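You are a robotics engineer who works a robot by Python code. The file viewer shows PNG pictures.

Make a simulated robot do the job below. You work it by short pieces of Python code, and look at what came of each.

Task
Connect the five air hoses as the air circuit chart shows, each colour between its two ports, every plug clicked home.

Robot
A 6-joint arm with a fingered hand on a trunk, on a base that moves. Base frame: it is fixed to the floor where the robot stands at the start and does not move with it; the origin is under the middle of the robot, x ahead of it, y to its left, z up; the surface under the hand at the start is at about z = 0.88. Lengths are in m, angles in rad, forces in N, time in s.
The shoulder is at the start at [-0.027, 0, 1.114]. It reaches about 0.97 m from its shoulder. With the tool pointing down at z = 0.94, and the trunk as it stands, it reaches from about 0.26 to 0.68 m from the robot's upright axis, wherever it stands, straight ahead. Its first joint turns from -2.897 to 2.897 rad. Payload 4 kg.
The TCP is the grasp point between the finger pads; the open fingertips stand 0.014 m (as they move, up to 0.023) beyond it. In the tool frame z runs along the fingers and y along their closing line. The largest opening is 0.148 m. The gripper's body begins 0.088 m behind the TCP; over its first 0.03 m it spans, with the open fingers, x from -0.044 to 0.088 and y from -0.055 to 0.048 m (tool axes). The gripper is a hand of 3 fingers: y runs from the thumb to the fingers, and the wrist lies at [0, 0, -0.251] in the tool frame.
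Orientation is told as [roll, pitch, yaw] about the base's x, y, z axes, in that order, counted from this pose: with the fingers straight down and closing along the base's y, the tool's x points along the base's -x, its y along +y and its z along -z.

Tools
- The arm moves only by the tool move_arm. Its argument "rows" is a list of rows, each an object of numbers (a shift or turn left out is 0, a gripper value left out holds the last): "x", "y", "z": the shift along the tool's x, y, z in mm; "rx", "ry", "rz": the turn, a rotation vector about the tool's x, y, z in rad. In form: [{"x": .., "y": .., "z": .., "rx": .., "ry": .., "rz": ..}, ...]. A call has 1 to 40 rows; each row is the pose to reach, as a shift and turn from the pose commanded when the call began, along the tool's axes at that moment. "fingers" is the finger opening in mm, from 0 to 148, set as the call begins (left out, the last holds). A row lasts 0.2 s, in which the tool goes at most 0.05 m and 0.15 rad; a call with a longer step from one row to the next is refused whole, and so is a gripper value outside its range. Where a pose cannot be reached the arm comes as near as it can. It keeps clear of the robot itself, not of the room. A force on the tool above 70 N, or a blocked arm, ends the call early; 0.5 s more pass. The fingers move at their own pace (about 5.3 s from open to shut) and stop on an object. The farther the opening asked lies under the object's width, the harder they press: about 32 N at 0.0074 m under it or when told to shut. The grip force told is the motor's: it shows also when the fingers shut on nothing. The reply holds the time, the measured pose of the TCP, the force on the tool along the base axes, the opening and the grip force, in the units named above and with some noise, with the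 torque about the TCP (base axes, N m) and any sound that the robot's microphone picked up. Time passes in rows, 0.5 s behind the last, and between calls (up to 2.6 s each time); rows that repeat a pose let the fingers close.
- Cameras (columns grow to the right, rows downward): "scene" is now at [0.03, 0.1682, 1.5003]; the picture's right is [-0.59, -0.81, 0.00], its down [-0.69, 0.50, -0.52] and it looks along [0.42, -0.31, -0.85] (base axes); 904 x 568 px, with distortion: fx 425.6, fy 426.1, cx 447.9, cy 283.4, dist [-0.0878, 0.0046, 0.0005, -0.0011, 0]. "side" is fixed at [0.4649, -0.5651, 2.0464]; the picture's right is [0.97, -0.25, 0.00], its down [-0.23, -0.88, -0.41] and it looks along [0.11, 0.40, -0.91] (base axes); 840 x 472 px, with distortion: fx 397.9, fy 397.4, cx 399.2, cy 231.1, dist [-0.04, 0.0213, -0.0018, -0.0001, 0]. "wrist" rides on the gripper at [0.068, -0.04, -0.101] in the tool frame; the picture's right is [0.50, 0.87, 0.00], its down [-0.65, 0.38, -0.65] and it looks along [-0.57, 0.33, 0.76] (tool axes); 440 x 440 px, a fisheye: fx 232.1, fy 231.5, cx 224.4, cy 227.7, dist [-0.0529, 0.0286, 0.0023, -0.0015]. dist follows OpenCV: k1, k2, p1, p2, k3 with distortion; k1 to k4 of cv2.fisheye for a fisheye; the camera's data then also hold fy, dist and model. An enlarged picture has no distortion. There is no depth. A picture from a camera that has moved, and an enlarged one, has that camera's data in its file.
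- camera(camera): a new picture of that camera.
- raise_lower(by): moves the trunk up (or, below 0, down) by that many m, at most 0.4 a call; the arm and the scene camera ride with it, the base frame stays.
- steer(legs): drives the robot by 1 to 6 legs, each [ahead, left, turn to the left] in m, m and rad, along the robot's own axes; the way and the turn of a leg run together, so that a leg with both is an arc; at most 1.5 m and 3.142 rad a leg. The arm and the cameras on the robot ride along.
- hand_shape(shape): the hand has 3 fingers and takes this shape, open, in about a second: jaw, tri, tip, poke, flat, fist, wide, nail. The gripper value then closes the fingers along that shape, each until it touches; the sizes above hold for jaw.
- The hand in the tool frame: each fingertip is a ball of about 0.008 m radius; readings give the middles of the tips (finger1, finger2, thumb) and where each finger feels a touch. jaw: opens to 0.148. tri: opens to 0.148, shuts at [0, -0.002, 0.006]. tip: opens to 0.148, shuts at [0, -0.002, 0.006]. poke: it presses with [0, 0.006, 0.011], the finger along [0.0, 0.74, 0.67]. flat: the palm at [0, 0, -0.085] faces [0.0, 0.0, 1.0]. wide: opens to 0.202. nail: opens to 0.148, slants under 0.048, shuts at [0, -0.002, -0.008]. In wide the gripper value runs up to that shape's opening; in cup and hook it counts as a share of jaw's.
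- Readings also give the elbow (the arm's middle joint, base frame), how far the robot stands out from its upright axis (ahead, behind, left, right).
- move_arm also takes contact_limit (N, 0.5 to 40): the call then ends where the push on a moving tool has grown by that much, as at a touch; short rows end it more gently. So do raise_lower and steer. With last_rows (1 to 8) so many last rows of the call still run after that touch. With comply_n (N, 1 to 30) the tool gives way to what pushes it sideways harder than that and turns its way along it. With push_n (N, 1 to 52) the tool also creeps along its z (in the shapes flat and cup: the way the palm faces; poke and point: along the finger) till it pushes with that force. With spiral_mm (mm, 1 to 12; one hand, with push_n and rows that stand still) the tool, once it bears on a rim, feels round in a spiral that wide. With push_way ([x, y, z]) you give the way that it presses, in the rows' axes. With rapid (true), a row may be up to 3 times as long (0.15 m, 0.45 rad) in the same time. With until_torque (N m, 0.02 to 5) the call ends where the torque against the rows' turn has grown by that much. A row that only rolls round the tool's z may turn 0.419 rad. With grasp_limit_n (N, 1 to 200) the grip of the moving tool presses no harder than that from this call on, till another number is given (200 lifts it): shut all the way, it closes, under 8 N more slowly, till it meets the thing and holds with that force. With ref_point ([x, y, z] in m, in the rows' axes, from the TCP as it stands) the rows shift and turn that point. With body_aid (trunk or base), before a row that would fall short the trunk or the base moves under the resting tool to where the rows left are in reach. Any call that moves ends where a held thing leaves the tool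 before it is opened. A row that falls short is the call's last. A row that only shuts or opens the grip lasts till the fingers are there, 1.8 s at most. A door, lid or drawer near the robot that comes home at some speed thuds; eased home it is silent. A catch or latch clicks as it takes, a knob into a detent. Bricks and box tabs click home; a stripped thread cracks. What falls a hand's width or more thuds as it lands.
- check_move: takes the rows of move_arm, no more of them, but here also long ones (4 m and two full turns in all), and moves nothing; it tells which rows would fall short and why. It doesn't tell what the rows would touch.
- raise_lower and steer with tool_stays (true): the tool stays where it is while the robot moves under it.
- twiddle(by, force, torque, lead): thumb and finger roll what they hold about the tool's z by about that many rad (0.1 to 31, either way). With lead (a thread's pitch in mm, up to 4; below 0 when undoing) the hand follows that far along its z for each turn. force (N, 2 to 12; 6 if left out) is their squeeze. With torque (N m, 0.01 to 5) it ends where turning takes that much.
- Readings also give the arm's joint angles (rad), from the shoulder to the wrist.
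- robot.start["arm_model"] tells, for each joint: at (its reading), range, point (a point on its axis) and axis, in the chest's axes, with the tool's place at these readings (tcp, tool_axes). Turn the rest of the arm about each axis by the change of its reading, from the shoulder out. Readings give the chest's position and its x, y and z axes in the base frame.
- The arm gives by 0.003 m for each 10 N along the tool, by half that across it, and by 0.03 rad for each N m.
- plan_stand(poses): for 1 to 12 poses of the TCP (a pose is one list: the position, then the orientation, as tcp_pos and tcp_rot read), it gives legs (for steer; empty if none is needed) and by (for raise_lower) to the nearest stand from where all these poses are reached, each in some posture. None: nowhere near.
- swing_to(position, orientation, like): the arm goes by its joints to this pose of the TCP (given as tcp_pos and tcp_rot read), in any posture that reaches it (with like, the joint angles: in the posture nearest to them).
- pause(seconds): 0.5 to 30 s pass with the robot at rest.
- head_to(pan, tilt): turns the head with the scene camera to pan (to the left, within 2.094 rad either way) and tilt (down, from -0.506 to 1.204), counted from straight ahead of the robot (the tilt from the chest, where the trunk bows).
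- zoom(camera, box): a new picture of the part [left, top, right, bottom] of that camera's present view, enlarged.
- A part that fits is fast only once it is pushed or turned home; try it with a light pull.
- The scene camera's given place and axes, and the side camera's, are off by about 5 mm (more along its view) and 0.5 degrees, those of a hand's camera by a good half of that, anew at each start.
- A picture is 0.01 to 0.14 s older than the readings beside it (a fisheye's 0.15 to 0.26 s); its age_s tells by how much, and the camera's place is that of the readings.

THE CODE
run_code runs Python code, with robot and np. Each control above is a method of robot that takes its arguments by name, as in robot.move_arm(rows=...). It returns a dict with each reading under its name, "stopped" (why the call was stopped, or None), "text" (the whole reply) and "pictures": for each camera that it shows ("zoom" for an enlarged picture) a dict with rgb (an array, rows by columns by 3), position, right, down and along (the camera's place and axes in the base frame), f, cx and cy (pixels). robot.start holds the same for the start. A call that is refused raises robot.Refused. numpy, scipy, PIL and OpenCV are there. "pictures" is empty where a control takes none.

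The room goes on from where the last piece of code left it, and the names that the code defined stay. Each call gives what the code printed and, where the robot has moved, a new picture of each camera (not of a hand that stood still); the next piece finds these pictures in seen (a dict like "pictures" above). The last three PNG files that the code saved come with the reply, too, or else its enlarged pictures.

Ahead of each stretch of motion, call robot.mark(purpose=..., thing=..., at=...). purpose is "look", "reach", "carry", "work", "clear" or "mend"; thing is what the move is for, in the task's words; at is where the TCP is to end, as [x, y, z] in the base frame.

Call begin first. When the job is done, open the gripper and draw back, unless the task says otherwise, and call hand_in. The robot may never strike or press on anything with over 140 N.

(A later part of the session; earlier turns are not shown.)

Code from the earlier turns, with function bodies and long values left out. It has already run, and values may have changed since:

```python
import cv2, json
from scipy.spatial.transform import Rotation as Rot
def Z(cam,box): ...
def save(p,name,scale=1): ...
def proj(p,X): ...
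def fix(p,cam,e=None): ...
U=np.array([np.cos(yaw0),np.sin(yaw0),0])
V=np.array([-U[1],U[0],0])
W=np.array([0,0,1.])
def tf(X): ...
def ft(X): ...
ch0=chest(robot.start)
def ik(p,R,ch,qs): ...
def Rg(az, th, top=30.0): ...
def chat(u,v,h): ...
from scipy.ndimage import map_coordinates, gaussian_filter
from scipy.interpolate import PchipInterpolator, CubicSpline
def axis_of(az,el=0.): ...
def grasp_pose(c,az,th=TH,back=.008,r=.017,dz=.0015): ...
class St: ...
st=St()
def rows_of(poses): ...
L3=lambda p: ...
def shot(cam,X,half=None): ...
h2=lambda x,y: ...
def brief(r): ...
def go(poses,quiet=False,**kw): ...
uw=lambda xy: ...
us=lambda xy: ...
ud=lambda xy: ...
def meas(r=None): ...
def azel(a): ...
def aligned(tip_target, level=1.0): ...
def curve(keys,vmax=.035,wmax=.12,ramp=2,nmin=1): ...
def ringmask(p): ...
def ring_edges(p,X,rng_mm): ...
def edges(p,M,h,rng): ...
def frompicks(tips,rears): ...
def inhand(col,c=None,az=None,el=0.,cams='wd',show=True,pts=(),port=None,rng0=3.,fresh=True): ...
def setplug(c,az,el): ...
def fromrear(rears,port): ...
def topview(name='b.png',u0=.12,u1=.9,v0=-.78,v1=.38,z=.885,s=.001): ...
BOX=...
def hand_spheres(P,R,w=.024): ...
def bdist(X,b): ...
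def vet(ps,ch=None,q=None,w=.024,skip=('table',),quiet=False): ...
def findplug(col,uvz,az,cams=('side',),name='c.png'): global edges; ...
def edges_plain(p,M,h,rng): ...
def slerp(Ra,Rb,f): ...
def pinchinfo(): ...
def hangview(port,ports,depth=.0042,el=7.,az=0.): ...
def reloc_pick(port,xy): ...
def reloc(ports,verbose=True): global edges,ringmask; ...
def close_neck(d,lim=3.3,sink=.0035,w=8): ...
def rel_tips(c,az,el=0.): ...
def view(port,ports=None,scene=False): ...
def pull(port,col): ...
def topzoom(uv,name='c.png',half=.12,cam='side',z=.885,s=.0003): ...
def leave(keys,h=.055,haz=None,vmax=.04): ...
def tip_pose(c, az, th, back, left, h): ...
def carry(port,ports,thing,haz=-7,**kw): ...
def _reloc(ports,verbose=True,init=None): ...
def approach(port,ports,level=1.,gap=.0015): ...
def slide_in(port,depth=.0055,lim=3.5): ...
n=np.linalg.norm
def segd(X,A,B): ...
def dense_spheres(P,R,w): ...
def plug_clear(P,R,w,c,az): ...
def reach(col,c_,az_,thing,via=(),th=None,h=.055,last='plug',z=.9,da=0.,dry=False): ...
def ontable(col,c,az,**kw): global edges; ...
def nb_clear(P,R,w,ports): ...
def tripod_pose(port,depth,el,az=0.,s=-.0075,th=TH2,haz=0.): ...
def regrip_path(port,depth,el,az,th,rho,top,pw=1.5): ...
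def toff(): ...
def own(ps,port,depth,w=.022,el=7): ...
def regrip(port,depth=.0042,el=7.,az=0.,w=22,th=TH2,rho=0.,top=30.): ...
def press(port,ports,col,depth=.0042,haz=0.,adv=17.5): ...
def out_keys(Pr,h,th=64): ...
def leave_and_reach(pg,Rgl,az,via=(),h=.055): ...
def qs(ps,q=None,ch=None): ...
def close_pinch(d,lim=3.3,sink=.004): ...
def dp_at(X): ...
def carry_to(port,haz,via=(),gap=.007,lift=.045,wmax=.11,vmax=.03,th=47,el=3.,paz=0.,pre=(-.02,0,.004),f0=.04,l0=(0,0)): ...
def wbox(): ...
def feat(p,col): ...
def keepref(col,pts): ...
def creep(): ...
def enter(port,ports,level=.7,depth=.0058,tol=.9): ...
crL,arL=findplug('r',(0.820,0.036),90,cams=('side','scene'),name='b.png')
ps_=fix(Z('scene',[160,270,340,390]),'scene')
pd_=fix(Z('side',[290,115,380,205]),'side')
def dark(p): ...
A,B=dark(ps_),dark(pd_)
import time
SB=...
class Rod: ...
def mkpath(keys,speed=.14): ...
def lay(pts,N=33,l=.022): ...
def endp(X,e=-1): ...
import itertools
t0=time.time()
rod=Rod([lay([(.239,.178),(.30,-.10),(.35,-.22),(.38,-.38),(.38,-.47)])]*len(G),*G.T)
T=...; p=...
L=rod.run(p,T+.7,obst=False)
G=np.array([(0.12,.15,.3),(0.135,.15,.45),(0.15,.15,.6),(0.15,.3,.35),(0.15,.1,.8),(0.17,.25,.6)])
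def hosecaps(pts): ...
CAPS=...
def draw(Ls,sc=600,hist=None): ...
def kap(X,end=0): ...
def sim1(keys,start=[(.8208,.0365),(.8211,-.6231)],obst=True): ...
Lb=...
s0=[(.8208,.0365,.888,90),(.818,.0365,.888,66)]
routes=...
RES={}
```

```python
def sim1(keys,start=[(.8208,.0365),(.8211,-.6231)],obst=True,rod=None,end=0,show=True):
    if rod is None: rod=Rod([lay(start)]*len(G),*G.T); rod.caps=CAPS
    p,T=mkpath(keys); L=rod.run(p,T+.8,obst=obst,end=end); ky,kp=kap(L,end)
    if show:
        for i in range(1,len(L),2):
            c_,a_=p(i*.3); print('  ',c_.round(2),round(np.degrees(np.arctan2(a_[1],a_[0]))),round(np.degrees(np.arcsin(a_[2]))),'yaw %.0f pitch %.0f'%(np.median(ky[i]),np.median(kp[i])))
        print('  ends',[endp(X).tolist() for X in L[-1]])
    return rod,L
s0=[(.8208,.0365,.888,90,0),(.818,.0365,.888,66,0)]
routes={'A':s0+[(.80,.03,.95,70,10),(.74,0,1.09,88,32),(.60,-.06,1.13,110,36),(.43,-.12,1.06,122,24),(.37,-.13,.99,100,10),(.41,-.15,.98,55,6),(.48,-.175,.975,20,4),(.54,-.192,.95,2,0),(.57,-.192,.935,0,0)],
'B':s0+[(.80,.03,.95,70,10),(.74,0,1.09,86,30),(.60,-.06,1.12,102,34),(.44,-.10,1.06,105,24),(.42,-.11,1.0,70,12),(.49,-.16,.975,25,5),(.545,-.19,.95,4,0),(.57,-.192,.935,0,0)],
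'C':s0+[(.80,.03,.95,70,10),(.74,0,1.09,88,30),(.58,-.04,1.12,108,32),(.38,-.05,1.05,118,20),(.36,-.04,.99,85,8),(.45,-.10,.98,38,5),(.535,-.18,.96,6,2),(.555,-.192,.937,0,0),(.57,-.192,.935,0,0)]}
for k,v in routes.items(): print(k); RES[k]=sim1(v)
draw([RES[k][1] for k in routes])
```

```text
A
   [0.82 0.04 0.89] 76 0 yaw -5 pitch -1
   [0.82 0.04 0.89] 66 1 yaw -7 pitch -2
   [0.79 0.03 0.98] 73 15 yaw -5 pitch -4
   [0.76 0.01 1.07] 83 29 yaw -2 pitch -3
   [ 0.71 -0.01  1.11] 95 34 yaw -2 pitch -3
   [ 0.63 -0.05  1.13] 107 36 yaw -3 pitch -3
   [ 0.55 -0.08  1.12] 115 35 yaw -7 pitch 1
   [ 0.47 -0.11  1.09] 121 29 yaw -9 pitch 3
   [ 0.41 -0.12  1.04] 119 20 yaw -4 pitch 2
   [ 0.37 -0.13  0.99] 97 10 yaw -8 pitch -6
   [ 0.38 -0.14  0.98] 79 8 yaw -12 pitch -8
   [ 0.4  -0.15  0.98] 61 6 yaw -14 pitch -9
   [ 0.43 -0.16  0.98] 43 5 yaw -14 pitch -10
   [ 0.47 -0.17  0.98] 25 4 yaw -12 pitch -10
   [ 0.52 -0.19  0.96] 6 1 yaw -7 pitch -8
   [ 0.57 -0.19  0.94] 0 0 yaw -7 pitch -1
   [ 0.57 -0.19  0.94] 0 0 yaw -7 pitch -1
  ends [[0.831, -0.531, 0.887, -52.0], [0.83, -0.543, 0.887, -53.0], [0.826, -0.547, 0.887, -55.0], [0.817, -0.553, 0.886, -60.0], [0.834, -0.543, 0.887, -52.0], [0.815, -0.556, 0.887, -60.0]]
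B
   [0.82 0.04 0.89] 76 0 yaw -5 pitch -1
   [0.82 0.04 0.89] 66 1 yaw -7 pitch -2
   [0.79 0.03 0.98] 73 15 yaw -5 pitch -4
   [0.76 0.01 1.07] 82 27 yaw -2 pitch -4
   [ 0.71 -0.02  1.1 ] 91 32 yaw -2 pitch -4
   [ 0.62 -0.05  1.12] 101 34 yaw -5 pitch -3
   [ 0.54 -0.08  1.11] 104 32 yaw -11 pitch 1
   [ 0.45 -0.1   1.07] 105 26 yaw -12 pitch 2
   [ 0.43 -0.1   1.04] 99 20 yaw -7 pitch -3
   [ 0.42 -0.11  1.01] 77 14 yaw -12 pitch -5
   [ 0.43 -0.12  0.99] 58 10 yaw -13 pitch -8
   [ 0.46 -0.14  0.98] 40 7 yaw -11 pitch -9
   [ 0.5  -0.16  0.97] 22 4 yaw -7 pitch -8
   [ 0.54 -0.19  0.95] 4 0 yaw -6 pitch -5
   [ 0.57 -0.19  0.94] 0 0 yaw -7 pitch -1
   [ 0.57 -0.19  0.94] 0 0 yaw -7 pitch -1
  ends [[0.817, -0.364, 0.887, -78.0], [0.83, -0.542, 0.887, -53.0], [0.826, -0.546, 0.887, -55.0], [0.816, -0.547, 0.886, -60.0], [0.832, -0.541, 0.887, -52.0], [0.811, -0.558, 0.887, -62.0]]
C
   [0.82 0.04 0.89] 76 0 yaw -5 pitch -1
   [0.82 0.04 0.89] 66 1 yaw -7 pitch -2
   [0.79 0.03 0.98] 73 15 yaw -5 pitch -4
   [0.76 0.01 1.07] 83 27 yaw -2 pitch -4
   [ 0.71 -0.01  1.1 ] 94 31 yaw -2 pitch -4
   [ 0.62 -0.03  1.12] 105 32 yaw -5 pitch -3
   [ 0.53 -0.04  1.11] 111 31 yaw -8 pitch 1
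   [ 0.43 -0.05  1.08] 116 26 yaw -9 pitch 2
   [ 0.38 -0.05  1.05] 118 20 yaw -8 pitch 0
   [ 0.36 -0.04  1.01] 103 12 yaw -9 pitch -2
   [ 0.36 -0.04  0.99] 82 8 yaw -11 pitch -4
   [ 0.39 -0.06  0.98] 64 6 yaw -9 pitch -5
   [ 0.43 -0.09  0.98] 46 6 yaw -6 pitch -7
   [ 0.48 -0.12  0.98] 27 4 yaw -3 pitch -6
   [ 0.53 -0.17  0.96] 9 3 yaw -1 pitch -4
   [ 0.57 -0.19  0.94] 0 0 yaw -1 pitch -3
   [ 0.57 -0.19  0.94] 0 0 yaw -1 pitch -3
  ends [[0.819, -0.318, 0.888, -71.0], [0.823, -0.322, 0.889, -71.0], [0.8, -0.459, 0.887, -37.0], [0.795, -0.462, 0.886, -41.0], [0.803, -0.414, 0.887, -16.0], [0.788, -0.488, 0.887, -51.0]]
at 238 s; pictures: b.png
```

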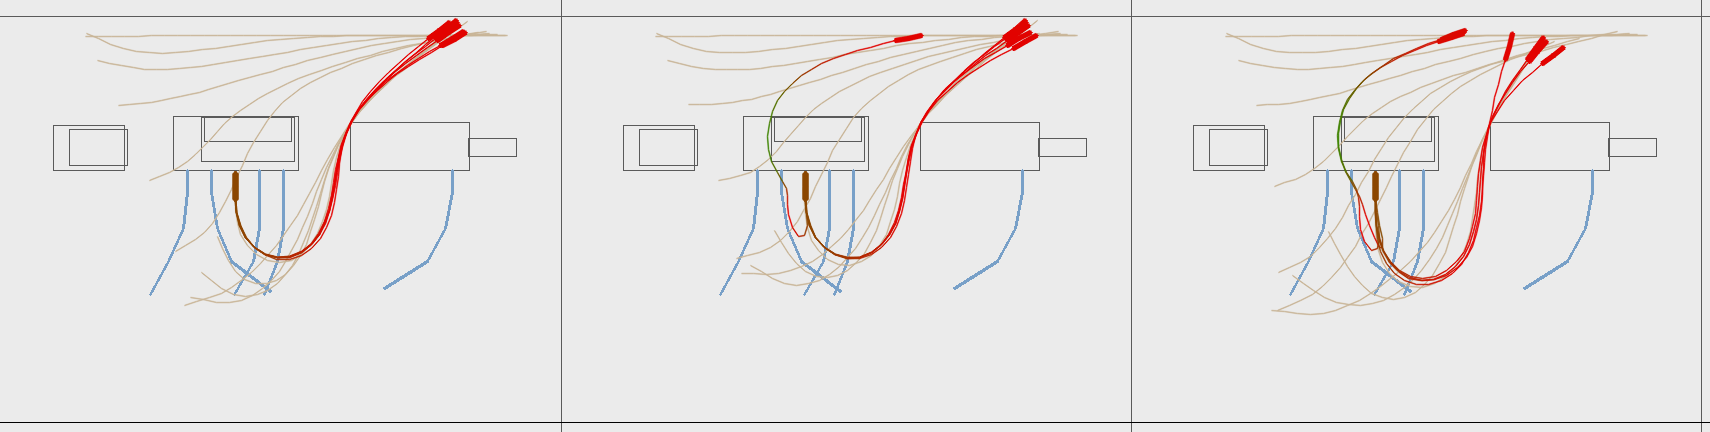

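```python
def route(vc,va,ua=.37,zc=1.14):
    return s0+[(.80,.025,.95,70,10),(.745,-.03,1.09,86,33),(.61,vc,zc,112,44),(.46,vc-.01,1.09,136,30),(ua,va-.025,1.02,122,14),(ua+.005,va,.985,82,9),(.455,(va-.192)/2+.005,.98,38,7),(.535,-.183,.96,6,2),(.555,-.192,.937,0,0),(.57,-.192,.935,0,0)]
routes={(vc,va,zc):route(vc,va,zc=zc) for vc,zc in [(-.11,1.15),(-.15,1.13)] for va in (-.03,-.06,-.09)}
for k,v in routes.items(): print(k); RES[k]=sim1(v,show=k[1]==-.06); print([endp(X).tolist() for X in RES[k][1][-1]])
draw([RES[k][1] for k in routes])
```

```text
(-0.11, -0.03, 1.15)
[[0.792, -0.45, 0.887, -36.0], [0.786, -0.492, 0.887, -52.0], [0.784, -0.496, 0.887, -54.0], [0.789, -0.488, 0.886, -51.0], [0.784, -0.498, 0.887, -53.0], [0.78, -0.5, 0.887, -57.0]]
(-0.11, -0.06, 1.15)
   [0.82 0.04 0.89] 76 0 yaw -5 pitch -1
   [0.82 0.04 0.89] 66 1 yaw -7 pitch -2
   [0.79 0.02 0.98] 73 15 yaw -4 pitch -5
   [ 0.76 -0.01  1.06] 81 28 yaw -3 pitch -4
   [ 0.72 -0.05  1.11] 91 37 yaw -2 pitch -4
   [ 0.65 -0.1   1.14] 105 43 yaw -1 pitch -3
   [ 0.57 -0.11  1.14] 119 43 yaw -4 pitch 0
   [ 0.49 -0.12  1.11] 134 34 yaw -5 pitch 4
   [ 0.42 -0.11  1.06] 133 23 yaw -3 pitch 3
   [ 0.37 -0.08  1.02] 120 13 yaw -3 pitch -3
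   [ 0.37 -0.07  1.  ] 103 11 yaw -7 pitch -2
   [ 0.37 -0.06  0.99] 84 9 yaw -10 pitch -2
   [ 0.39 -0.07  0.98] 66 8 yaw -10 pitch -5
   [ 0.43 -0.1   0.98] 48 8 yaw -6 pitch -7
   [ 0.47 -0.14  0.98] 29 6 yaw -4 pitch -6
   [ 0.52 -0.17  0.97] 11 3 yaw -1 pitch -5
   [ 0.57 -0.19  0.94] 0 0 yaw -2 pitch -2
   [ 0.57 -0.19  0.94] 0 0 yaw -2 pitch -2
  ends [[0.805, -0.473, 0.887, -42.0], [0.796, -0.5, 0.887, -52.0], [0.794, -0.515, 0.887, -57.0], [0.79, -0.504, 0.886, -56.0], [0.797, -0.515, 0.887, -54.0], [0.788, -0.522, 0.887, -60.0]]
[[0.805, -0.473, 0.887, -42.0], [0.796, -0.5, 0.887, -52.0], [0.794, -0.515, 0.887, -57.0], [0.79, -0.504, 0.886, -56.0], [0.797, -0.515, 0.887, -54.0], [0.788, -0.522, 0.887, -60.0]]
(-0.11, -0.09, 1.15)
[[0.818, -0.5, 0.887, -48.0], [0.808, -0.519, 0.887, -53.0], [0.804, -0.524, 0.887, -56.0], [0.8, -0.526, 0.886, -58.0], [0.807, -0.524, 0.887, -54.0], [0.795, -0.531, 0.887, -60.0]]
(-0.15, -0.03, 1.13)
[[0.79, -0.453, 0.887, -37.0], [0.782, -0.497, 0.887, -55.0], [0.781, -0.5, 0.887, -56.0], [0.789, -0.489, 0.886, -51.0], [0.779, -0.503, 0.887, -56.0], [0.78, -0.5, 0.887, -57.0]]
(-0.15, -0.06, 1.13)
   [0.82 0.04 0.89] 76 0 yaw -5 pitch -1
   [0.82 0.04 0.89] 66 1 yaw -7 pitch -2
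   [0.79 0.02 0.98] 73 15 yaw -4 pitch -5
   [ 0.76 -0.01  1.06] 81 28 yaw -3 pitch -4
   [ 0.72 -0.05  1.1 ] 91 36 yaw -1 pitch -5
   [ 0.66 -0.12  1.12] 103 42 yaw -1 pitch -6
   [ 0.59 -0.15  1.13] 116 43 yaw -7 pitch -1
   [ 0.5  -0.16  1.11] 132 36 yaw -6 pitch 3
   [ 0.43 -0.15  1.07] 135 26 yaw -1 pitch -5
   [ 0.37 -0.09  1.03] 124 15 yaw -2 pitch -3
   [ 0.37 -0.07  1.  ] 110 12 yaw -5 pitch -2
   [ 0.37 -0.06  0.99] 90 10 yaw -10 pitch -2
   [ 0.38 -0.07  0.98] 72 8 yaw -11 pitch -3
   [ 0.42 -0.09  0.98] 54 8 yaw -8 pitch -7
   [ 0.46 -0.13  0.98] 36 7 yaw -5 pitch -7
   [ 0.5  -0.16  0.97] 17 4 yaw -2 pitch -5
   [ 0.55 -0.19  0.94] 0 0 yaw -2 pitch -3
   [ 0.57 -0.19  0.94] 0 0 yaw -2 pitch -2
   [ 0.57 -0.19  0.94] 0 0 yaw -2 pitch -2
  ends [[0.794, -0.485, 0.887, -48.0], [0.79, -0.506, 0.887, -55.0], [0.79, -0.519, 0.887, -58.0], [0.789, -0.506, 0.886, -57.0], [0.789, -0.522, 0.887, -58.0], [0.789, -0.521, 0.887, -60.0]]
[[0.794, -0.485, 0.887, -48.0], [0.79, -0.506, 0.887, -55.0], [0.79, -0.519, 0.887, -58.0], [0.789, -0.506, 0.886, -57.0], [0.789, -0.522, 0.887, -58.0], [0.789, -0.521, 0.887, -60.0]]
(-0.15, -0.09, 1.13)
[[0.805, -0.516, 0.887, -56.0], [0.799, -0.528, 0.887, -58.0], [0.798, -0.529, 0.887, -58.0], [0.797, -0.529, 0.886, -60.0], [0.799, -0.542, 0.887, -60.0], [0.796, -0.53, 0.887, -60.0]]
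at 238 s; pictures: b.png
```

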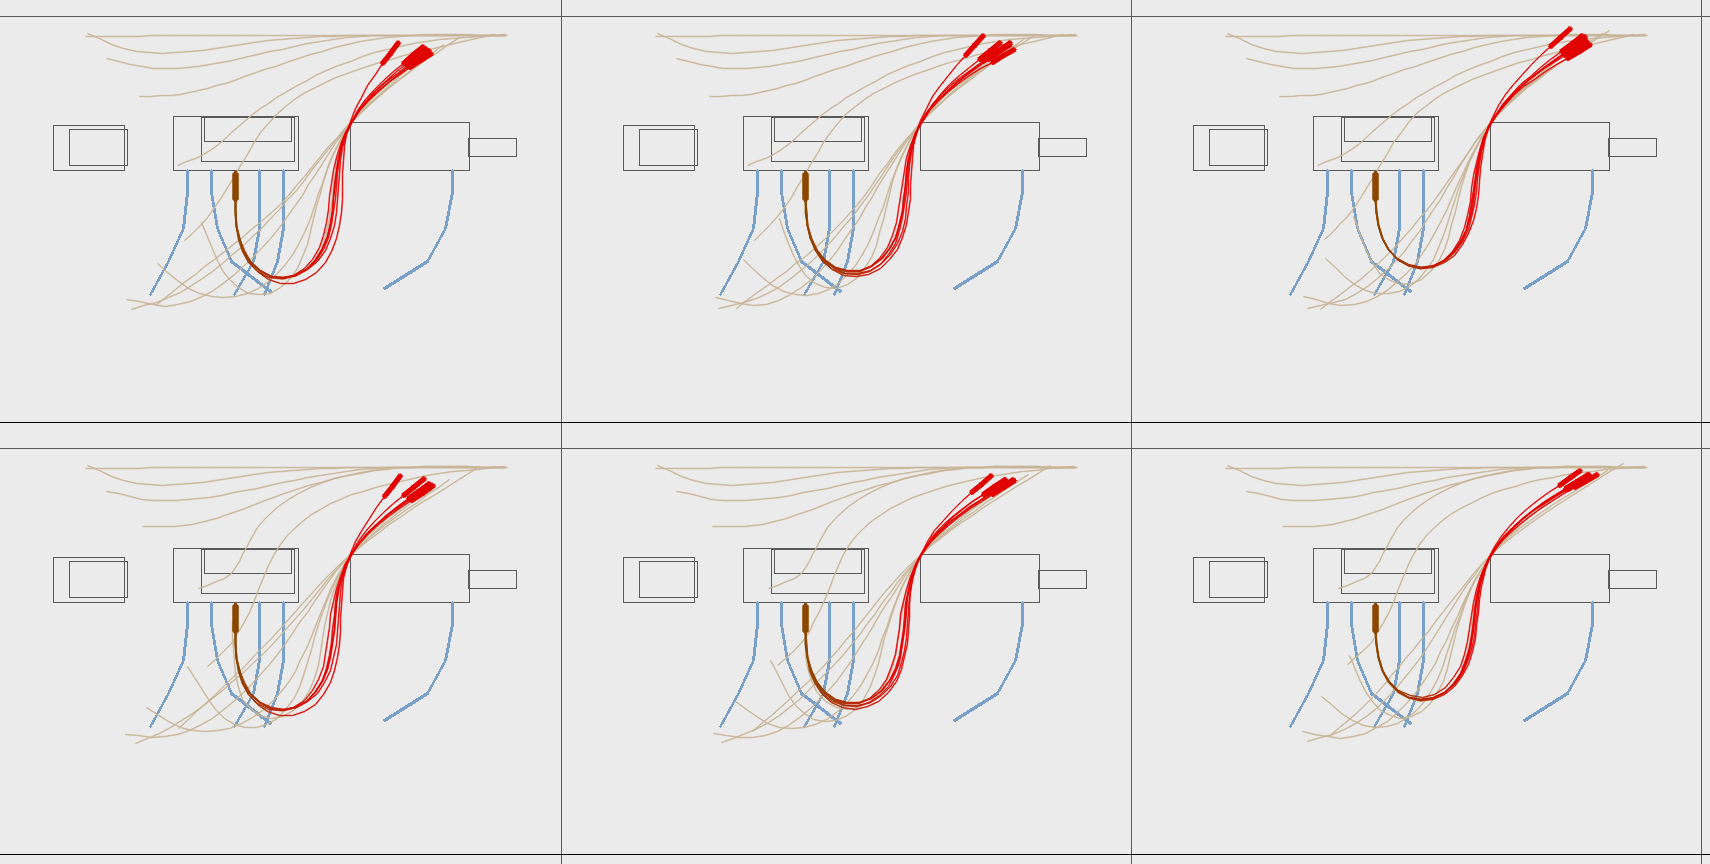

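```python
MID=np.array([-.0065,-.003,.0058])
def plugpose(k,rel=45.):
    R=Rg(k[3],rel+k[4]); return ft(k[:3])-.0085*axis_of(k[3],k[4])+.0022*W-R@MID,R
def dense_route(keys,rel=45.,dt=.2,skip=1):
    K=np.array(keys[skip:],float); p,T=mkpath(K); out=[]
    for t in np.linspace(0,T,int(T/dt)+1):
        c_,a_=p(t); out.append(plugpose(np.r_[c_,np.degrees(np.arctan2(a_[1],a_[0])),np.degrees(np.arcsin(a_[2]))],rel))
    return out
print(ch0[0], tf(np.r_[st.last['robot x, y, heading'][:2],0]) if 'robot x, y, heading' in st.last else list(st.last))
R1=s0+[(.80,.025,.95,68,8),(.735,-.035,1.09,82,28),(.61,-.13,1.15,103,34),(.46,-.14,1.10,122,22),(.37,-.07,1.025,116,13),(.38,-.04,.985,82,9),(.465,-.105,.98,40,7),(.537,-.183,.96,6,2),(.555,-.192,.937,0,0),(.57,-.192,.935,0,0)]
for bu,bv in [(.062,-.14),(.065,-.22),(.07,-.30)]:
    ps=dense_route(R1); ch=chat(bu,bv,0); q0=np.array([-.2,1.1,.7,-2.1,-1.1,2.6]); print(bu,bv); vet(ps,ch=ch,q=ik(*ps[0],ch,q0)[0],w=.012); Q=qs(ps,q0,ch); print(Q[::3,[2,4,6]].T.round(2))
RES['R1']=sim1(R1)
```

```text
[-0.0561 -0.0003  1.1194] [-0.0005  0.0031  0.    ]
0.062 -0.14
rows 45 ik err 0.0279 max dq 0.24 qmin [-0.18  0.15  0.64 -2.52 -2.01  1.17] qmax [ 0.21  1.18  2.53 -0.26 -0.44  2.63] {'valve': (10, 'f1dip', 44), 'vbody': (26, 'f1dip', 44), 'coil': (25, 'wrist', 0), 'wall': (6, 'f2pip', 0), 'table': (18, 'f2pip', 0)}
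[[ 0.64  0.9   0.94  0.88  0.83  1.09  1.32  1.62  1.98  2.16  2.4   2.5   2.52  2.53  2.46]
 [-1.   -1.07 -1.33 -1.61 -1.92 -2.01 -2.01 -1.85 -1.52 -1.3  -1.08 -0.97 -0.85 -0.7  -0.52]
 [ 0.    0.    0.    0.    0.    0.02  0.02  0.    0.    0.    0.    0.    0.    0.    0.  ]]
0.065 -0.22
rows 45 ik err 0.0071 max dq 0.24 qmin [-0.29  0.13  0.61 -2.42 -1.98  0.92] qmax [ 0.09  1.19  2.57  0.17 -0.45  2.73] {'valve': (10, 'f1dip', 44), 'vbody': (26, 'f1dip', 44), 'coil': (25, 'wrist', 0), 'wall': (6, 'f2pip', 0), 'table': (18, 'f2pip', 0)}
[[ 0.61  0.93  1.02  1.02  1.02  1.14  1.37  1.72  2.05  2.23  2.46  2.57  2.57  2.57  2.49]
 [-0.92 -0.97 -1.21 -1.48 -1.78 -1.96 -1.95 -1.74 -1.41 -1.19 -0.96 -0.85 -0.74 -0.61 -0.5 ]
 [ 0.    0.    0.    0.    0.    0.    0.    0.    0.    0.    0.    0.    0.01  0.    0.  ]]
0.07 -0.3
rows 45 ik err 0.0071 max dq 0.21 qmin [-0.49  0.14  0.46 -2.41 -1.85  0.69] qmax [-0.04  1.27  2.57  0.58 -0.48  2.89] {'valve': (10, 'f1dip', 44), 'vbody': (26, 'f1dip', 44), 'coil': (25, 'wrist', 0), 'wall': (6, 'f2pip', 0), 'table': (18, 'f2pip', 0)}
[[ 0.46  0.9   1.04  1.09  1.14  1.26  1.46  1.79  2.08  2.25  2.47  2.57  2.57  2.57  2.47]
 [-0.9  -0.87 -1.1  -1.36 -1.65 -1.83 -1.83 -1.62 -1.31 -1.07 -0.84 -0.73 -0.63 -0.58 -0.51]
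 [ 0.    0.    0.    0.    0.    0.    0.    0.    0.    0.    0.    0.    0.01  0.    0.  ]]
   [0.82 0.04 0.89] 76 0 yaw -5 pitch -1
   [0.82 0.04 0.89] 66 1 yaw -7 pitch -2
   [0.79 0.02 0.98] 70 12 yaw -5 pitch -5
   [ 0.76 -0.01  1.06] 77 24 yaw -3 pitch -5
   [ 0.71 -0.05  1.11] 86 30 yaw -2 pitch -6
   [ 0.65 -0.11  1.14] 97 33 yaw -2 pitch -6
   [ 0.58 -0.13  1.15] 108 33 yaw -6 pitch -4
   [ 0.49 -0.14  1.12] 120 25 yaw -6 pitch -1
   [ 0.42 -0.13  1.08] 121 19 yaw -3 pitch -5
   [ 0.37 -0.07  1.03] 117 13 yaw -3 pitch -3
   [ 0.37 -0.05  1.  ] 103 11 yaw -6 pitch -2
   [ 0.38 -0.04  0.98] 82 9 yaw -10 pitch -2
   [ 0.41 -0.06  0.98] 64 8 yaw -9 pitch -3
   [ 0.45 -0.09  0.98] 46 7 yaw -5 pitch -6
   [ 0.49 -0.13  0.98] 28 6 yaw -2 pitch -6
   [ 0.53 -0.18  0.96] 10 3 yaw -0 pitch -4
   [ 0.57 -0.19  0.94] 0 0 yaw -1 pitch -2
   [ 0.57 -0.19  0.94] 0 0 yaw -1 pitch -2
  ends [[0.791, -0.472, 0.887, -44.0], [0.787, -0.509, 0.887, -57.0], [0.784, -0.512, 0.887, -58.0], [0.787, -0.509, 0.886, -58.0], [0.784, -0.514, 0.887, -58.0], [0.783, -0.514, 0.887, -60.0]]
at 238 s; pictures: none, as the robot has not moved
```

```python
def rpy(R):
    R0=np.diag([-1,1,-1.]); return Rot.from_matrix(R@R0.T).as_euler('xyz')
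print(rpy(st.R),st.last['tcp_rot'])
poses=[plugpose((.818,.0365,.888,65,0),48),plugpose((.787,-.51,.888,-55,0),50),plugpose((.57,-.192,.935,0,0))]
print(robot.plan_stand(poses=[list(map(float,np.r_[P,rpy(R)])) for P,R in poses])['text'])
p=fix(Z('side',[120,200,340,360]),'side'); im=np.asarray(p['rgb']).astype(np.uint8).copy()
for z,colr in [(.881,(255,0,0)),(.80,(0,0,255))]:
    for u in (.177,.177-.063):
        q=proj(p,ft(np.array([[u,.2,z],[u,-.3,z]]))).astype(np.int32); cv2.polylines(im,[q],False,colr,1)
save(im,'b.png')
ch=chat(.063,-.21,0)
for az in (70,67,64,61):
    for th in (47,50):
        P,R=grasp_pose(crL,az,th,back=.007); print(az,th,end=' '); vet([(P,R)],ch=ch,q=np.array([-.2,1.1,.7,-2.1,-1.1,2.6]),w=.018)
# wall position by two cameras
for cam in ('side','scene'):
    p=fix(shot(cam,ft([.845,.0,.881])),cam); I=np.asarray(p['rgb']).astype(float); us=np.arange(.835,.875,.001)
    prof=np.mean([map_coordinates(I.mean(-1),proj(p,ft(np.c_[us,np.full(len(us),v),np.full(len(us),.881)]))[:,::-1].T,order=1) for v in np.arange(-.03,.03,.003)],0); print(cam,us[np.argmin(np.diff(prof))]+.0005)
```

```text
[ 1.229   0.3906 -1.6849] [1.234, 0.394, -1.681]
legs: [[0.15, -0.15, 0.0]]
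by: -0.1
70 47 rows 1 ik err 0.0000 max dq 0.42 qmin [-0.26  1.36  0.28 -2.35 -1.11  2.77] qmax [-0.26  1.36  0.28 -2.35 -1.11  2.77] {'coil': (19, 'fore', 0), 'wall': (-2, 'f2pip', 0), 'table': (16, 'f2pip', 0)}
70 50 rows 1 ik err 0.0000 max dq 0.29 qmin [-0.25  1.31  0.41 -2.25 -1.06  2.67] qmax [-0.25  1.31  0.41 -2.25 -1.06  2.67] {'vbody': (29, 'fore', 0), 'coil': (14, 'fore', 0), 'wall': (-2, 'f2pip', 0), 'table': (14, 'f2pip', 0)}
67 47 rows 1 ik err 0.0000 max dq 0.20 qmin [-0.27  1.24  0.53 -2.3  -0.97  2.7 ] qmax [-0.27  1.24  0.53 -2.3  -0.97  2.7 ] {'coil': (23, 'wrist', 0), 'wall': (1, 'f2pip', 0), 'table': (16, 'f2pip', 0)}
67 50 rows 1 ik err 0.0000 max dq 0.15 qmin [-0.26  1.23  0.59 -2.21 -0.95  2.62] qmax [-0.26  1.23  0.59 -2.21 -0.95  2.62] {'vbody': (25, 'wrist', 0), 'coil': (14, 'wrist', 0), 'wall': (1, 'f2pip', 0), 'table': (14, 'f2pip', 0)}
64 47 rows 1 ik err 0.0000 max dq 0.21 qmin [-0.28  1.18  0.65 -2.27 -0.89  2.69] qmax [-0.28  1.18  0.65 -2.27 -0.89  2.69] {'vbody': (29, 'wrist', 0), 'coil': (17, 'wrist', 0), 'wall': (4, 'f2pip', 0), 'table': (16, 'f2pip', 0)}
64 50 rows 1 ik err 0.0000 max dq 0.23 qmin [-0.26  1.17  0.7  -2.17 -0.87  2.59] qmax [-0.26  1.17  0.7  -2.17 -0.87  2.59] {'vbody': (18, 'wrist', 0), 'coil': (7, 'wrist', 0), 'wall': (5, 'f2pip', 0), 'table': (14, 'f2pip', 0)}
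61 47 rows 1 ik err 0.0000 max dq 0.29 qmin [-0.28  1.14  0.75 -2.24 -0.81  2.68] qmax [-0.28  1.14  0.75 -2.24 -0.81  2.68] {'vbody': (24, 'wrist', 0), 'coil': (12, 'wrist', 0), 'wall': (8, 'f2pip', 0), 'table': (16, 'f2pip', 0)}
61 50 rows 1 ik err 0.0000 max dq 0.30 qmin [-0.27  1.13  0.79 -2.13 -0.8   2.58] qmax [-0.27  1.13  0.79 -2.13 -0.8   2.58] {'vbody': (13, 'wrist', 0), 'coil': (1, 'wrist', 0), 'wall': (8, 'f2pip', 0), 'table': (14, 'f2pip', 0)}
side 0.8534999999999999
scene 0.8524999999999999
at 238 s; pictures: scene, wrist, side, b.png
```

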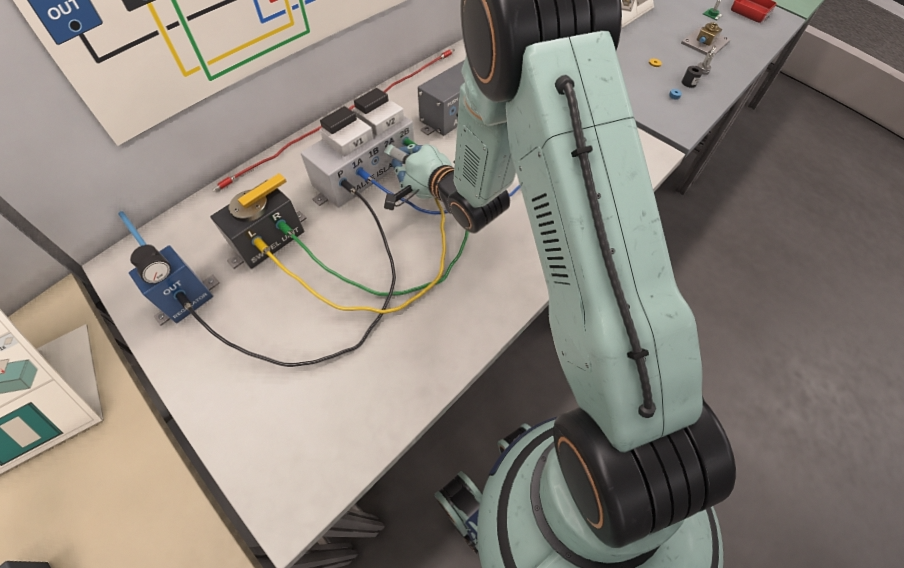

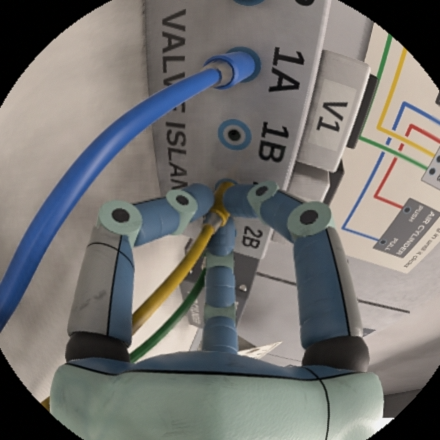

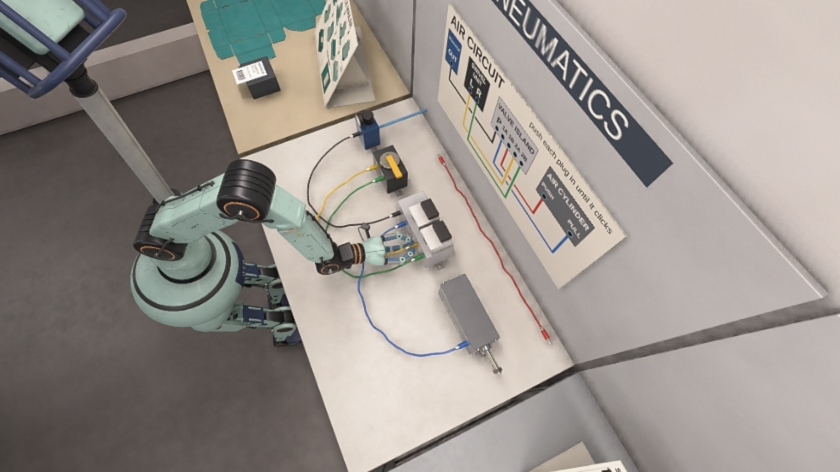

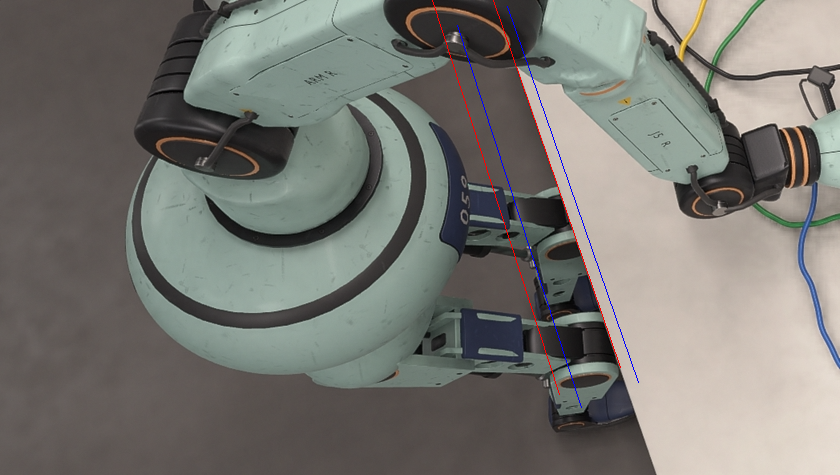

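```python
P_,R_=st.P.copy(),st.R.copy(); Pr=P_+.002*U
st.P=Pr; ps=curve(out_keys(Pr,.06)+[(ft([.60,-.13,1.085]),Rg(28,54))],vmax=.04,wmax=.125,ramp=3); st.P=P_
e=vet(ps); ch=chat(.063,-.2,0); vet(ps[-1:],ch=ch,q=e[3])
if e[0]<1e-3 and e[1]<.45:
    robot.mark(purpose='clear',thing='yellow hose plug in 2A',at=L3(ps[-1][0]))
    r=go([(Pr,R_)]*2,fingers=24,grasp_limit_n=5,quiet=True); r=go(ps); st.rho,st.top=0.,30.
    robot.mark(purpose='reach',thing='red hose plug (left end) behind the units',at=L3(crL+.012*W))
    leg=ft([.063,-.20,0]); r=robot.steer(legs=[[float(leg[0]),float(leg[1]),0.]],tool_stays=True); st.last=r; print(r['text'])
```

```text
rows 11 ik err 0.0000 max dq 0.28 qmin [ 0.31  0.35  1.77 -1.77 -1.05  0.58] qmax [ 0.39  0.67  2.17 -0.39 -0.72  2.22] {'valve': (6, 'f1tip', 0), 'vbody': (27, 'f1tip', 1), 'table': (16, 'thpip', 0)}
rows 1 ik err 0.0000 max dq 0.49 qmin [-0.1   0.11  2.18 -1.28 -0.46  1.93] qmax [-0.1   0.11  2.18 -1.28 -0.46  1.93] {}
t 241.8 tcp [ 0.6009 -0.1287  1.085 ] err [0.9 1.3 0. ] rot [-0.003  0.     0.   ] F [ 0.3 -0.6  0.4] w 0.025 g 0.0 q [ 0.32  0.37  1.76 -1.77 -0.78  2.22]
    tips [[16.8, 10.4, 4.8], [-17.4, 9.7, 6.0], [0.2, -19.5, 5.2]] touch None
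t: 246.8
tcp_pos: [0.6127, -0.0242, 1.0866]
tcp_rot: [0.604, 0.773, -1.702]
contact_force: [0.7, -0.3, -0.6]
wrist_torque: [-0.01, 0.0, 0.04]
width: 0.025
gripper_force: 0.1
shape: jaw
fingertips: [[0.0168, 0.0104, 0.0048], [-0.0174, 0.0097, 0.006], [0.0002, -0.0195, 0.0052]]
joint angles: [-0.098, 0.108, 0.0, 2.171, -1.292, -0.456, 1.937]
elbow: [0.1974, -0.1776, 1.468]
trunk travel left (down, up): [-0.265, 0.052]
robot x, y, heading: [0.0945, -0.1829, -0.001]
stands out: [0.544, 0.285, 0.351, 0.26]
chest position: [0.0387, -0.1843, 1.1187]
chest axes: [[0.9898, 0.0, -0.1423], [0.0, 1.0, 0.0002], [0.1423, -0.0002, 0.9898]]
head pan, tilt: [-0.634, 1.021]
at 247 s; pictures: scene, wrist, side
```

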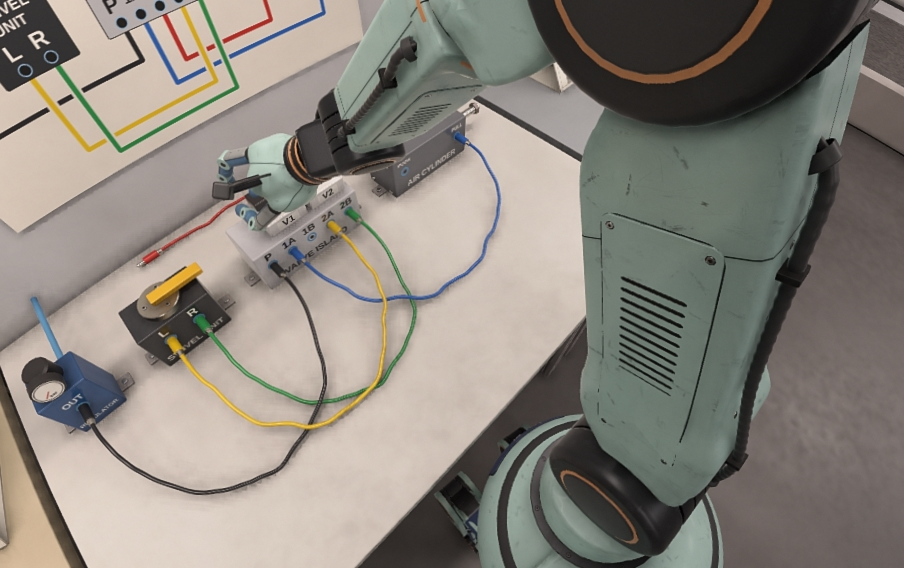

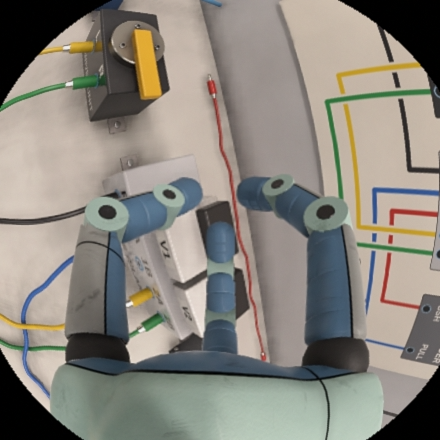

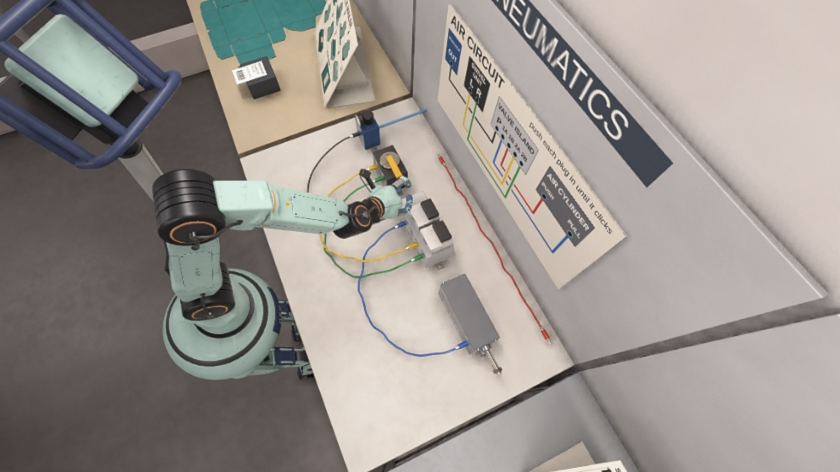

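```python
brief(st.last)
c2,a2=findplug('r',(0.820,0.036),90,cams=('scene',),name='b.png')
pg,Rgl=grasp_pose(crL-ft([.001,.001,.001]),64,48,back=.007); pg[2]=.9
pre=pg+.022*W-.003*U
ps=curve([(ft([.745,-.015,1.03]),Rg(54,49)),(pre+.03*W-.01*U-.004*V,Rgl),(pre,Rgl)],vmax=.035,wmax=.12,ramp=3); e=vet(ps,w=.018)
print(robot.check_move(rows=rows_of(ps+[(pg-.004*W+.004*U,Rgl)]))['text'])
if e[0]<1e-3 and n((c2-crL)[:2])<.004:
    robot.mark(purpose='reach',thing='red hose plug (left end)',at=L3(pg))
    r=go(ps,fingers=18)
```

```text
t 246.8 tcp [ 0.5991 -0.1279  1.087 ] err [-0.9  2.1  2. ] rot [-0.003  0.     0.   ] F [ 0.6 -0.4 -0.6] w 0.025 g 0.1 q [-0.1   0.11  2.17 -1.29 -0.46  1.94]
    tips [[16.8, 10.4, 4.8], [-17.4, 9.7, 6.0], [0.2, -19.5, 5.2]] touch None
found r [0.8201 0.0358 0.888 ] 90.1 [104] 0.01
rows 13 ik err 0.0000 max dq 0.17 qmin [-0.25  0.13  0.73 -2.23 -0.9   1.97] qmax [-0.1   1.12  2.14 -1.33 -0.46  2.64] {'coil': (29, 'wrist', 12), 'wall': (9, 'f2pip', 12)}
every row is in reach
fingertips at the last pose, as now bent (base frame): [[0.809, 0.187, 0.907], [0.82, 0.164, 0.885], [0.787, 0.174, 0.885]]
t 249.8 tcp [0.8141 0.0323 0.9214] err [-0.2  2.  -0.6] rot [-0.002 -0.001 -0.003] F [-0.3 -0.5  0. ] w 0.0192 g 0.1 q [-0.26  1.12  0.74 -2.23 -0.89  2.64]
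    tips [[14.2, 8.1, 5.2], [-14.7, 8.8, 5.4], [-0.6, -16.3, 6.0]] touch None
at 250 s; pictures: scene, wrist, side, b.png
```

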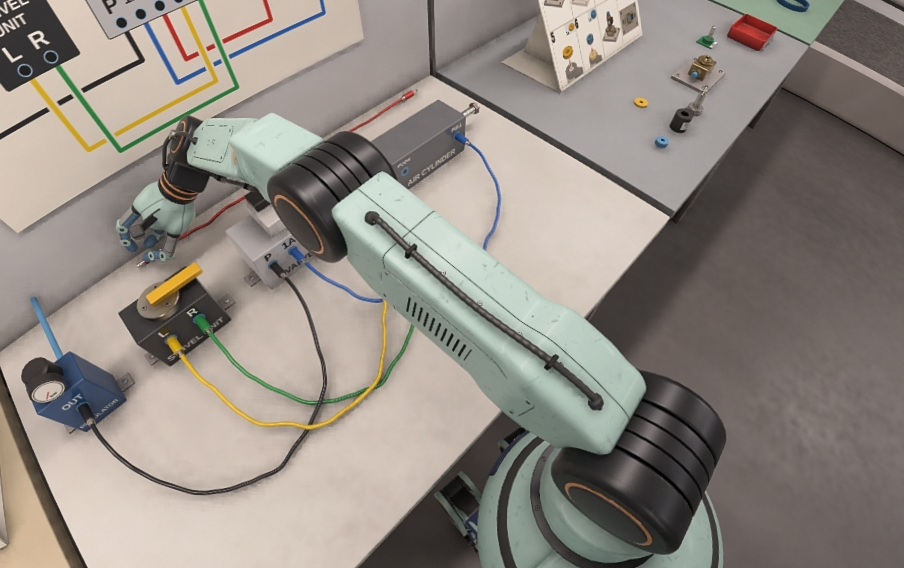

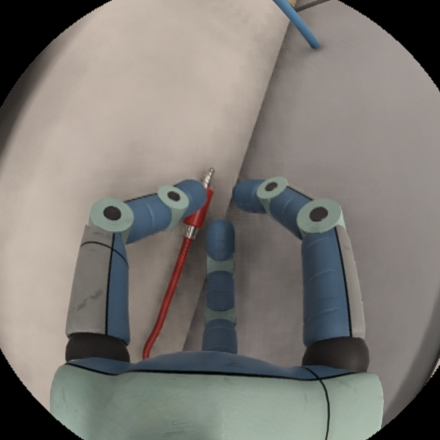

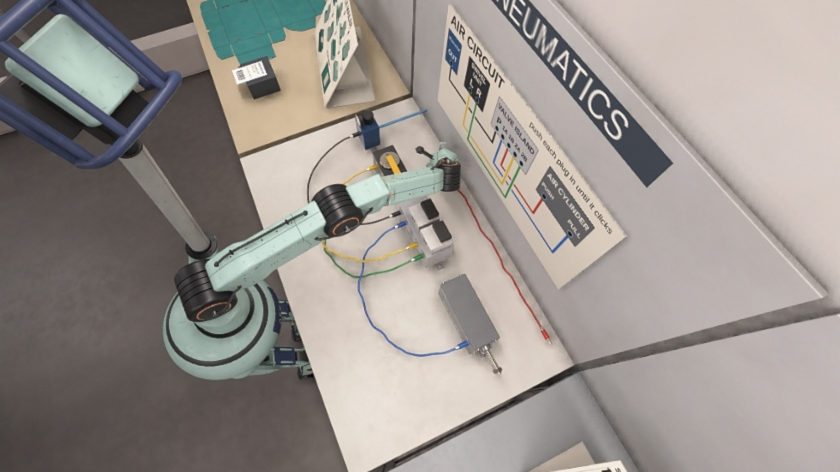

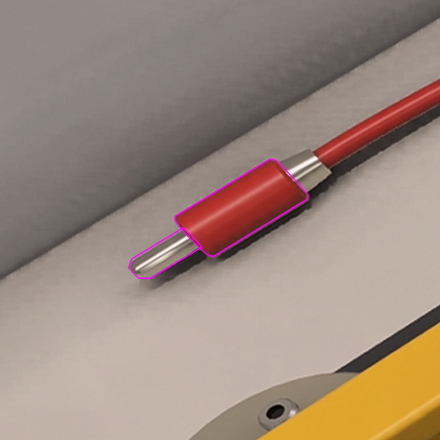

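```python
c,az,d=ontable('r',crL-ft([0,.002,0]),90,z=.8889,back=.007)
print(tf(d)*1e3)
tp=np.array(st.last['fingertips']); print([tf(st.P+d+st.R@t-c).round(4) for t in tp])
save(np.asarray(shot('scene',ft([.82,.01,.92]),half=60)['rgb']).astype(np.uint8),'b.png')
```

```text
on table [0.8217 0.0333 0.8889] 89.3 [59] 0.02 hand should go: along 0.9 left -8.3
[ 7.8474 -2.8382  0.    ]
[array([0.0069, 0.0074, 0.0418]), array([ 0.0132, -0.0139,  0.0233]), array([-0.0126, -0.001 ,  0.0226])]
at 250 s; pictures: c.png, b.png
```

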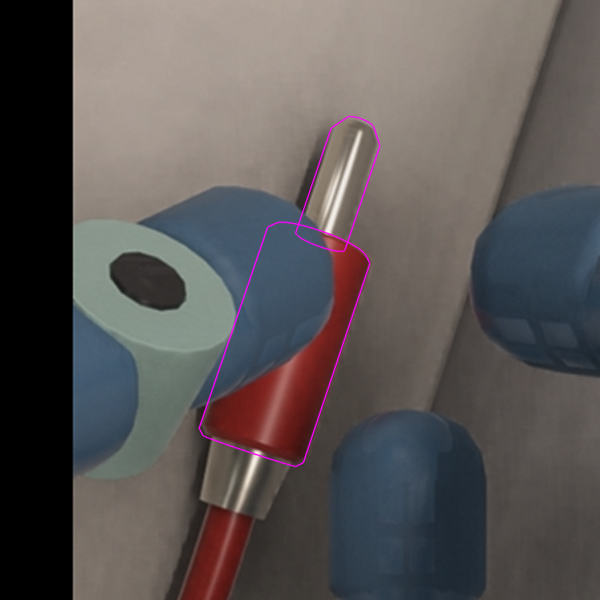

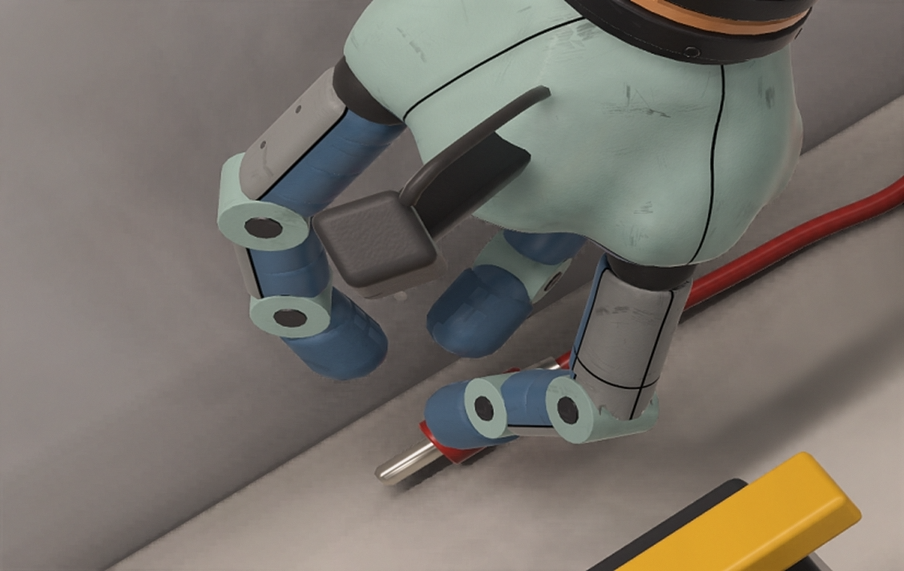

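```python
P_=st.P.copy(); dd=d+ft([-.0008,.0015,0]); Pg=P_+dd; Pg[2]=.9012
ps=[(P_+dd*.7-.003*W,st.R),(P_+dd-.008*W,st.R),(P_+dd-.012*W,st.R),(P_+dd-.016*W,st.R),(Pg+.002*W,st.R),(Pg,st.R)]; vet(ps,w=.018)
r=go(ps,contact_limit=6)
c,az,d=ontable('r',c,80,z=.8885,back=.007)
```

```text
rows 6 ik err 0.0000 max dq 0.06 qmin [-0.25  1.15  0.64 -2.25 -0.92  2.66] qmax [-0.25  1.19  0.67 -2.25 -0.91  2.67] {'vbody': (28, 'wrist', 5), 'coil': (17, 'wrist', 5), 'wall': (1, 'f2pip', 1), 'table': (17, 'f2pip', 5)}
t 251.3 tcp [0.8223 0.0308 0.9025] err [0.9 1.9 1.3] rot [-0.002 -0.001 -0.003] F [ 0.5 -0.2  1.2] w 0.0192 g 0.2 q [-0.25  1.19  0.64 -2.25 -0.91  2.66]
    tips [[14.2, 8.1, 5.2], [-14.7, 8.8, 5.4], [-0.6, -16.3, 6.0]] touch [None, [-0.0154, 0.0027, 0.0055], None]
on table [0.8192 0.0324 0.8885] 90.4 [58] 0.06 hand should go: along -2.9 left 0.4
at 251 s; pictures: scene, wrist, side, c.png
```

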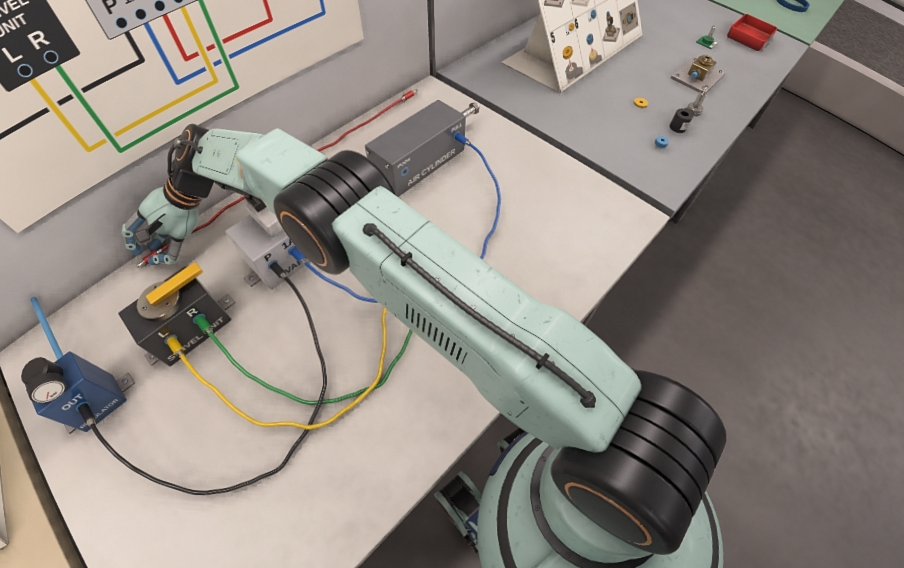

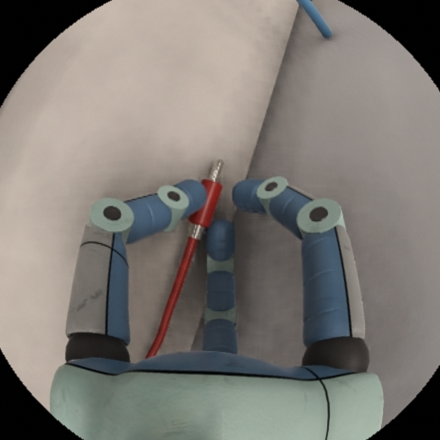

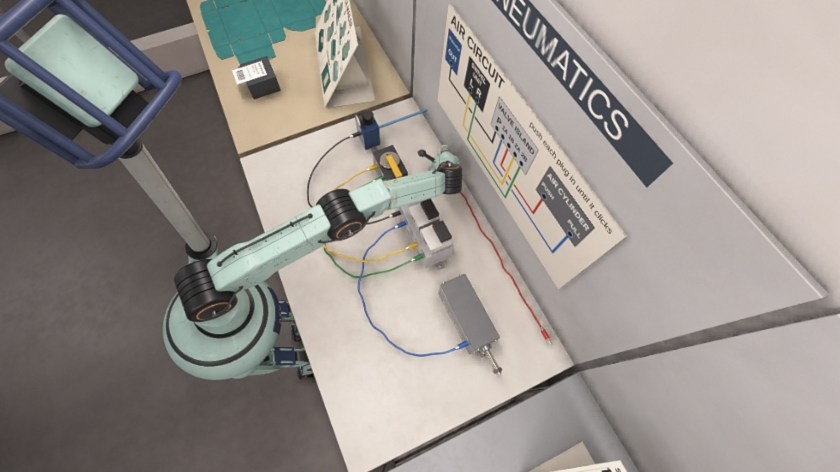

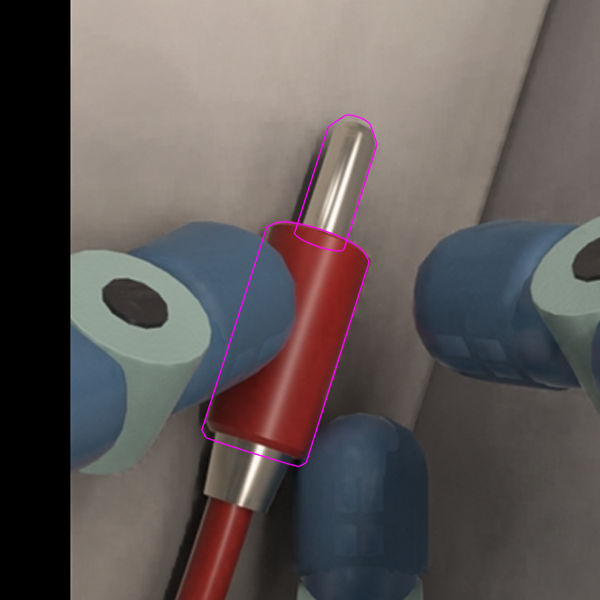

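```python
r=go([(st.P+ft([-.0005,-.002,-.003]),st.R)])
ok=close_pinch(ft([-.001,0,0]),sink=.0028)
c,az,d=ontable('r',c,78,z=st.P[2]-.0098,back=.007)
```

```text
t 252.0 tcp [0.8202 0.0286 0.8996] err [-0.6  1.7  1.4] rot [-0.002  0.001 -0.   ] F [-0.   0.9  2.5] w 0.0186 g 0.1 q [-0.25  1.19  0.65 -2.24 -0.91  2.65]
    tips [[14.2, 8.1, 5.2], [-14.1, 9.3, 7.4], [-0.3, -16.1, 5.4]] touch [None, [-0.0128, 0.0024, 0.0057], [-0.0042, -0.0168, 0.0139]]
t 253.1 tcp [0.8198 0.0287 0.8991] err [-0.1  1.8  3.7] rot [-0.002  0.001 -0.   ] F [-0.7  0.4  6.2] w 0.0156 g 3.1 q [-0.25  1.19  0.65 -2.24 -0.9   2.65]
    tips [[10.0, 5.9, 3.6], [-11.5, 9.1, 5.4], [-0.2, -15.4, 5.6]] touch [None, [-0.0106, 0.0026, 0.0046], [-0.0037, -0.013, 0.0118]]
pinch dist 27.0 ok True
on table [0.8203 0.0329 0.8856] 80.4 [40] 0.09 hand should go: along 0.1 left 0.2
at 253 s; pictures: scene, wrist, side, c.png
```

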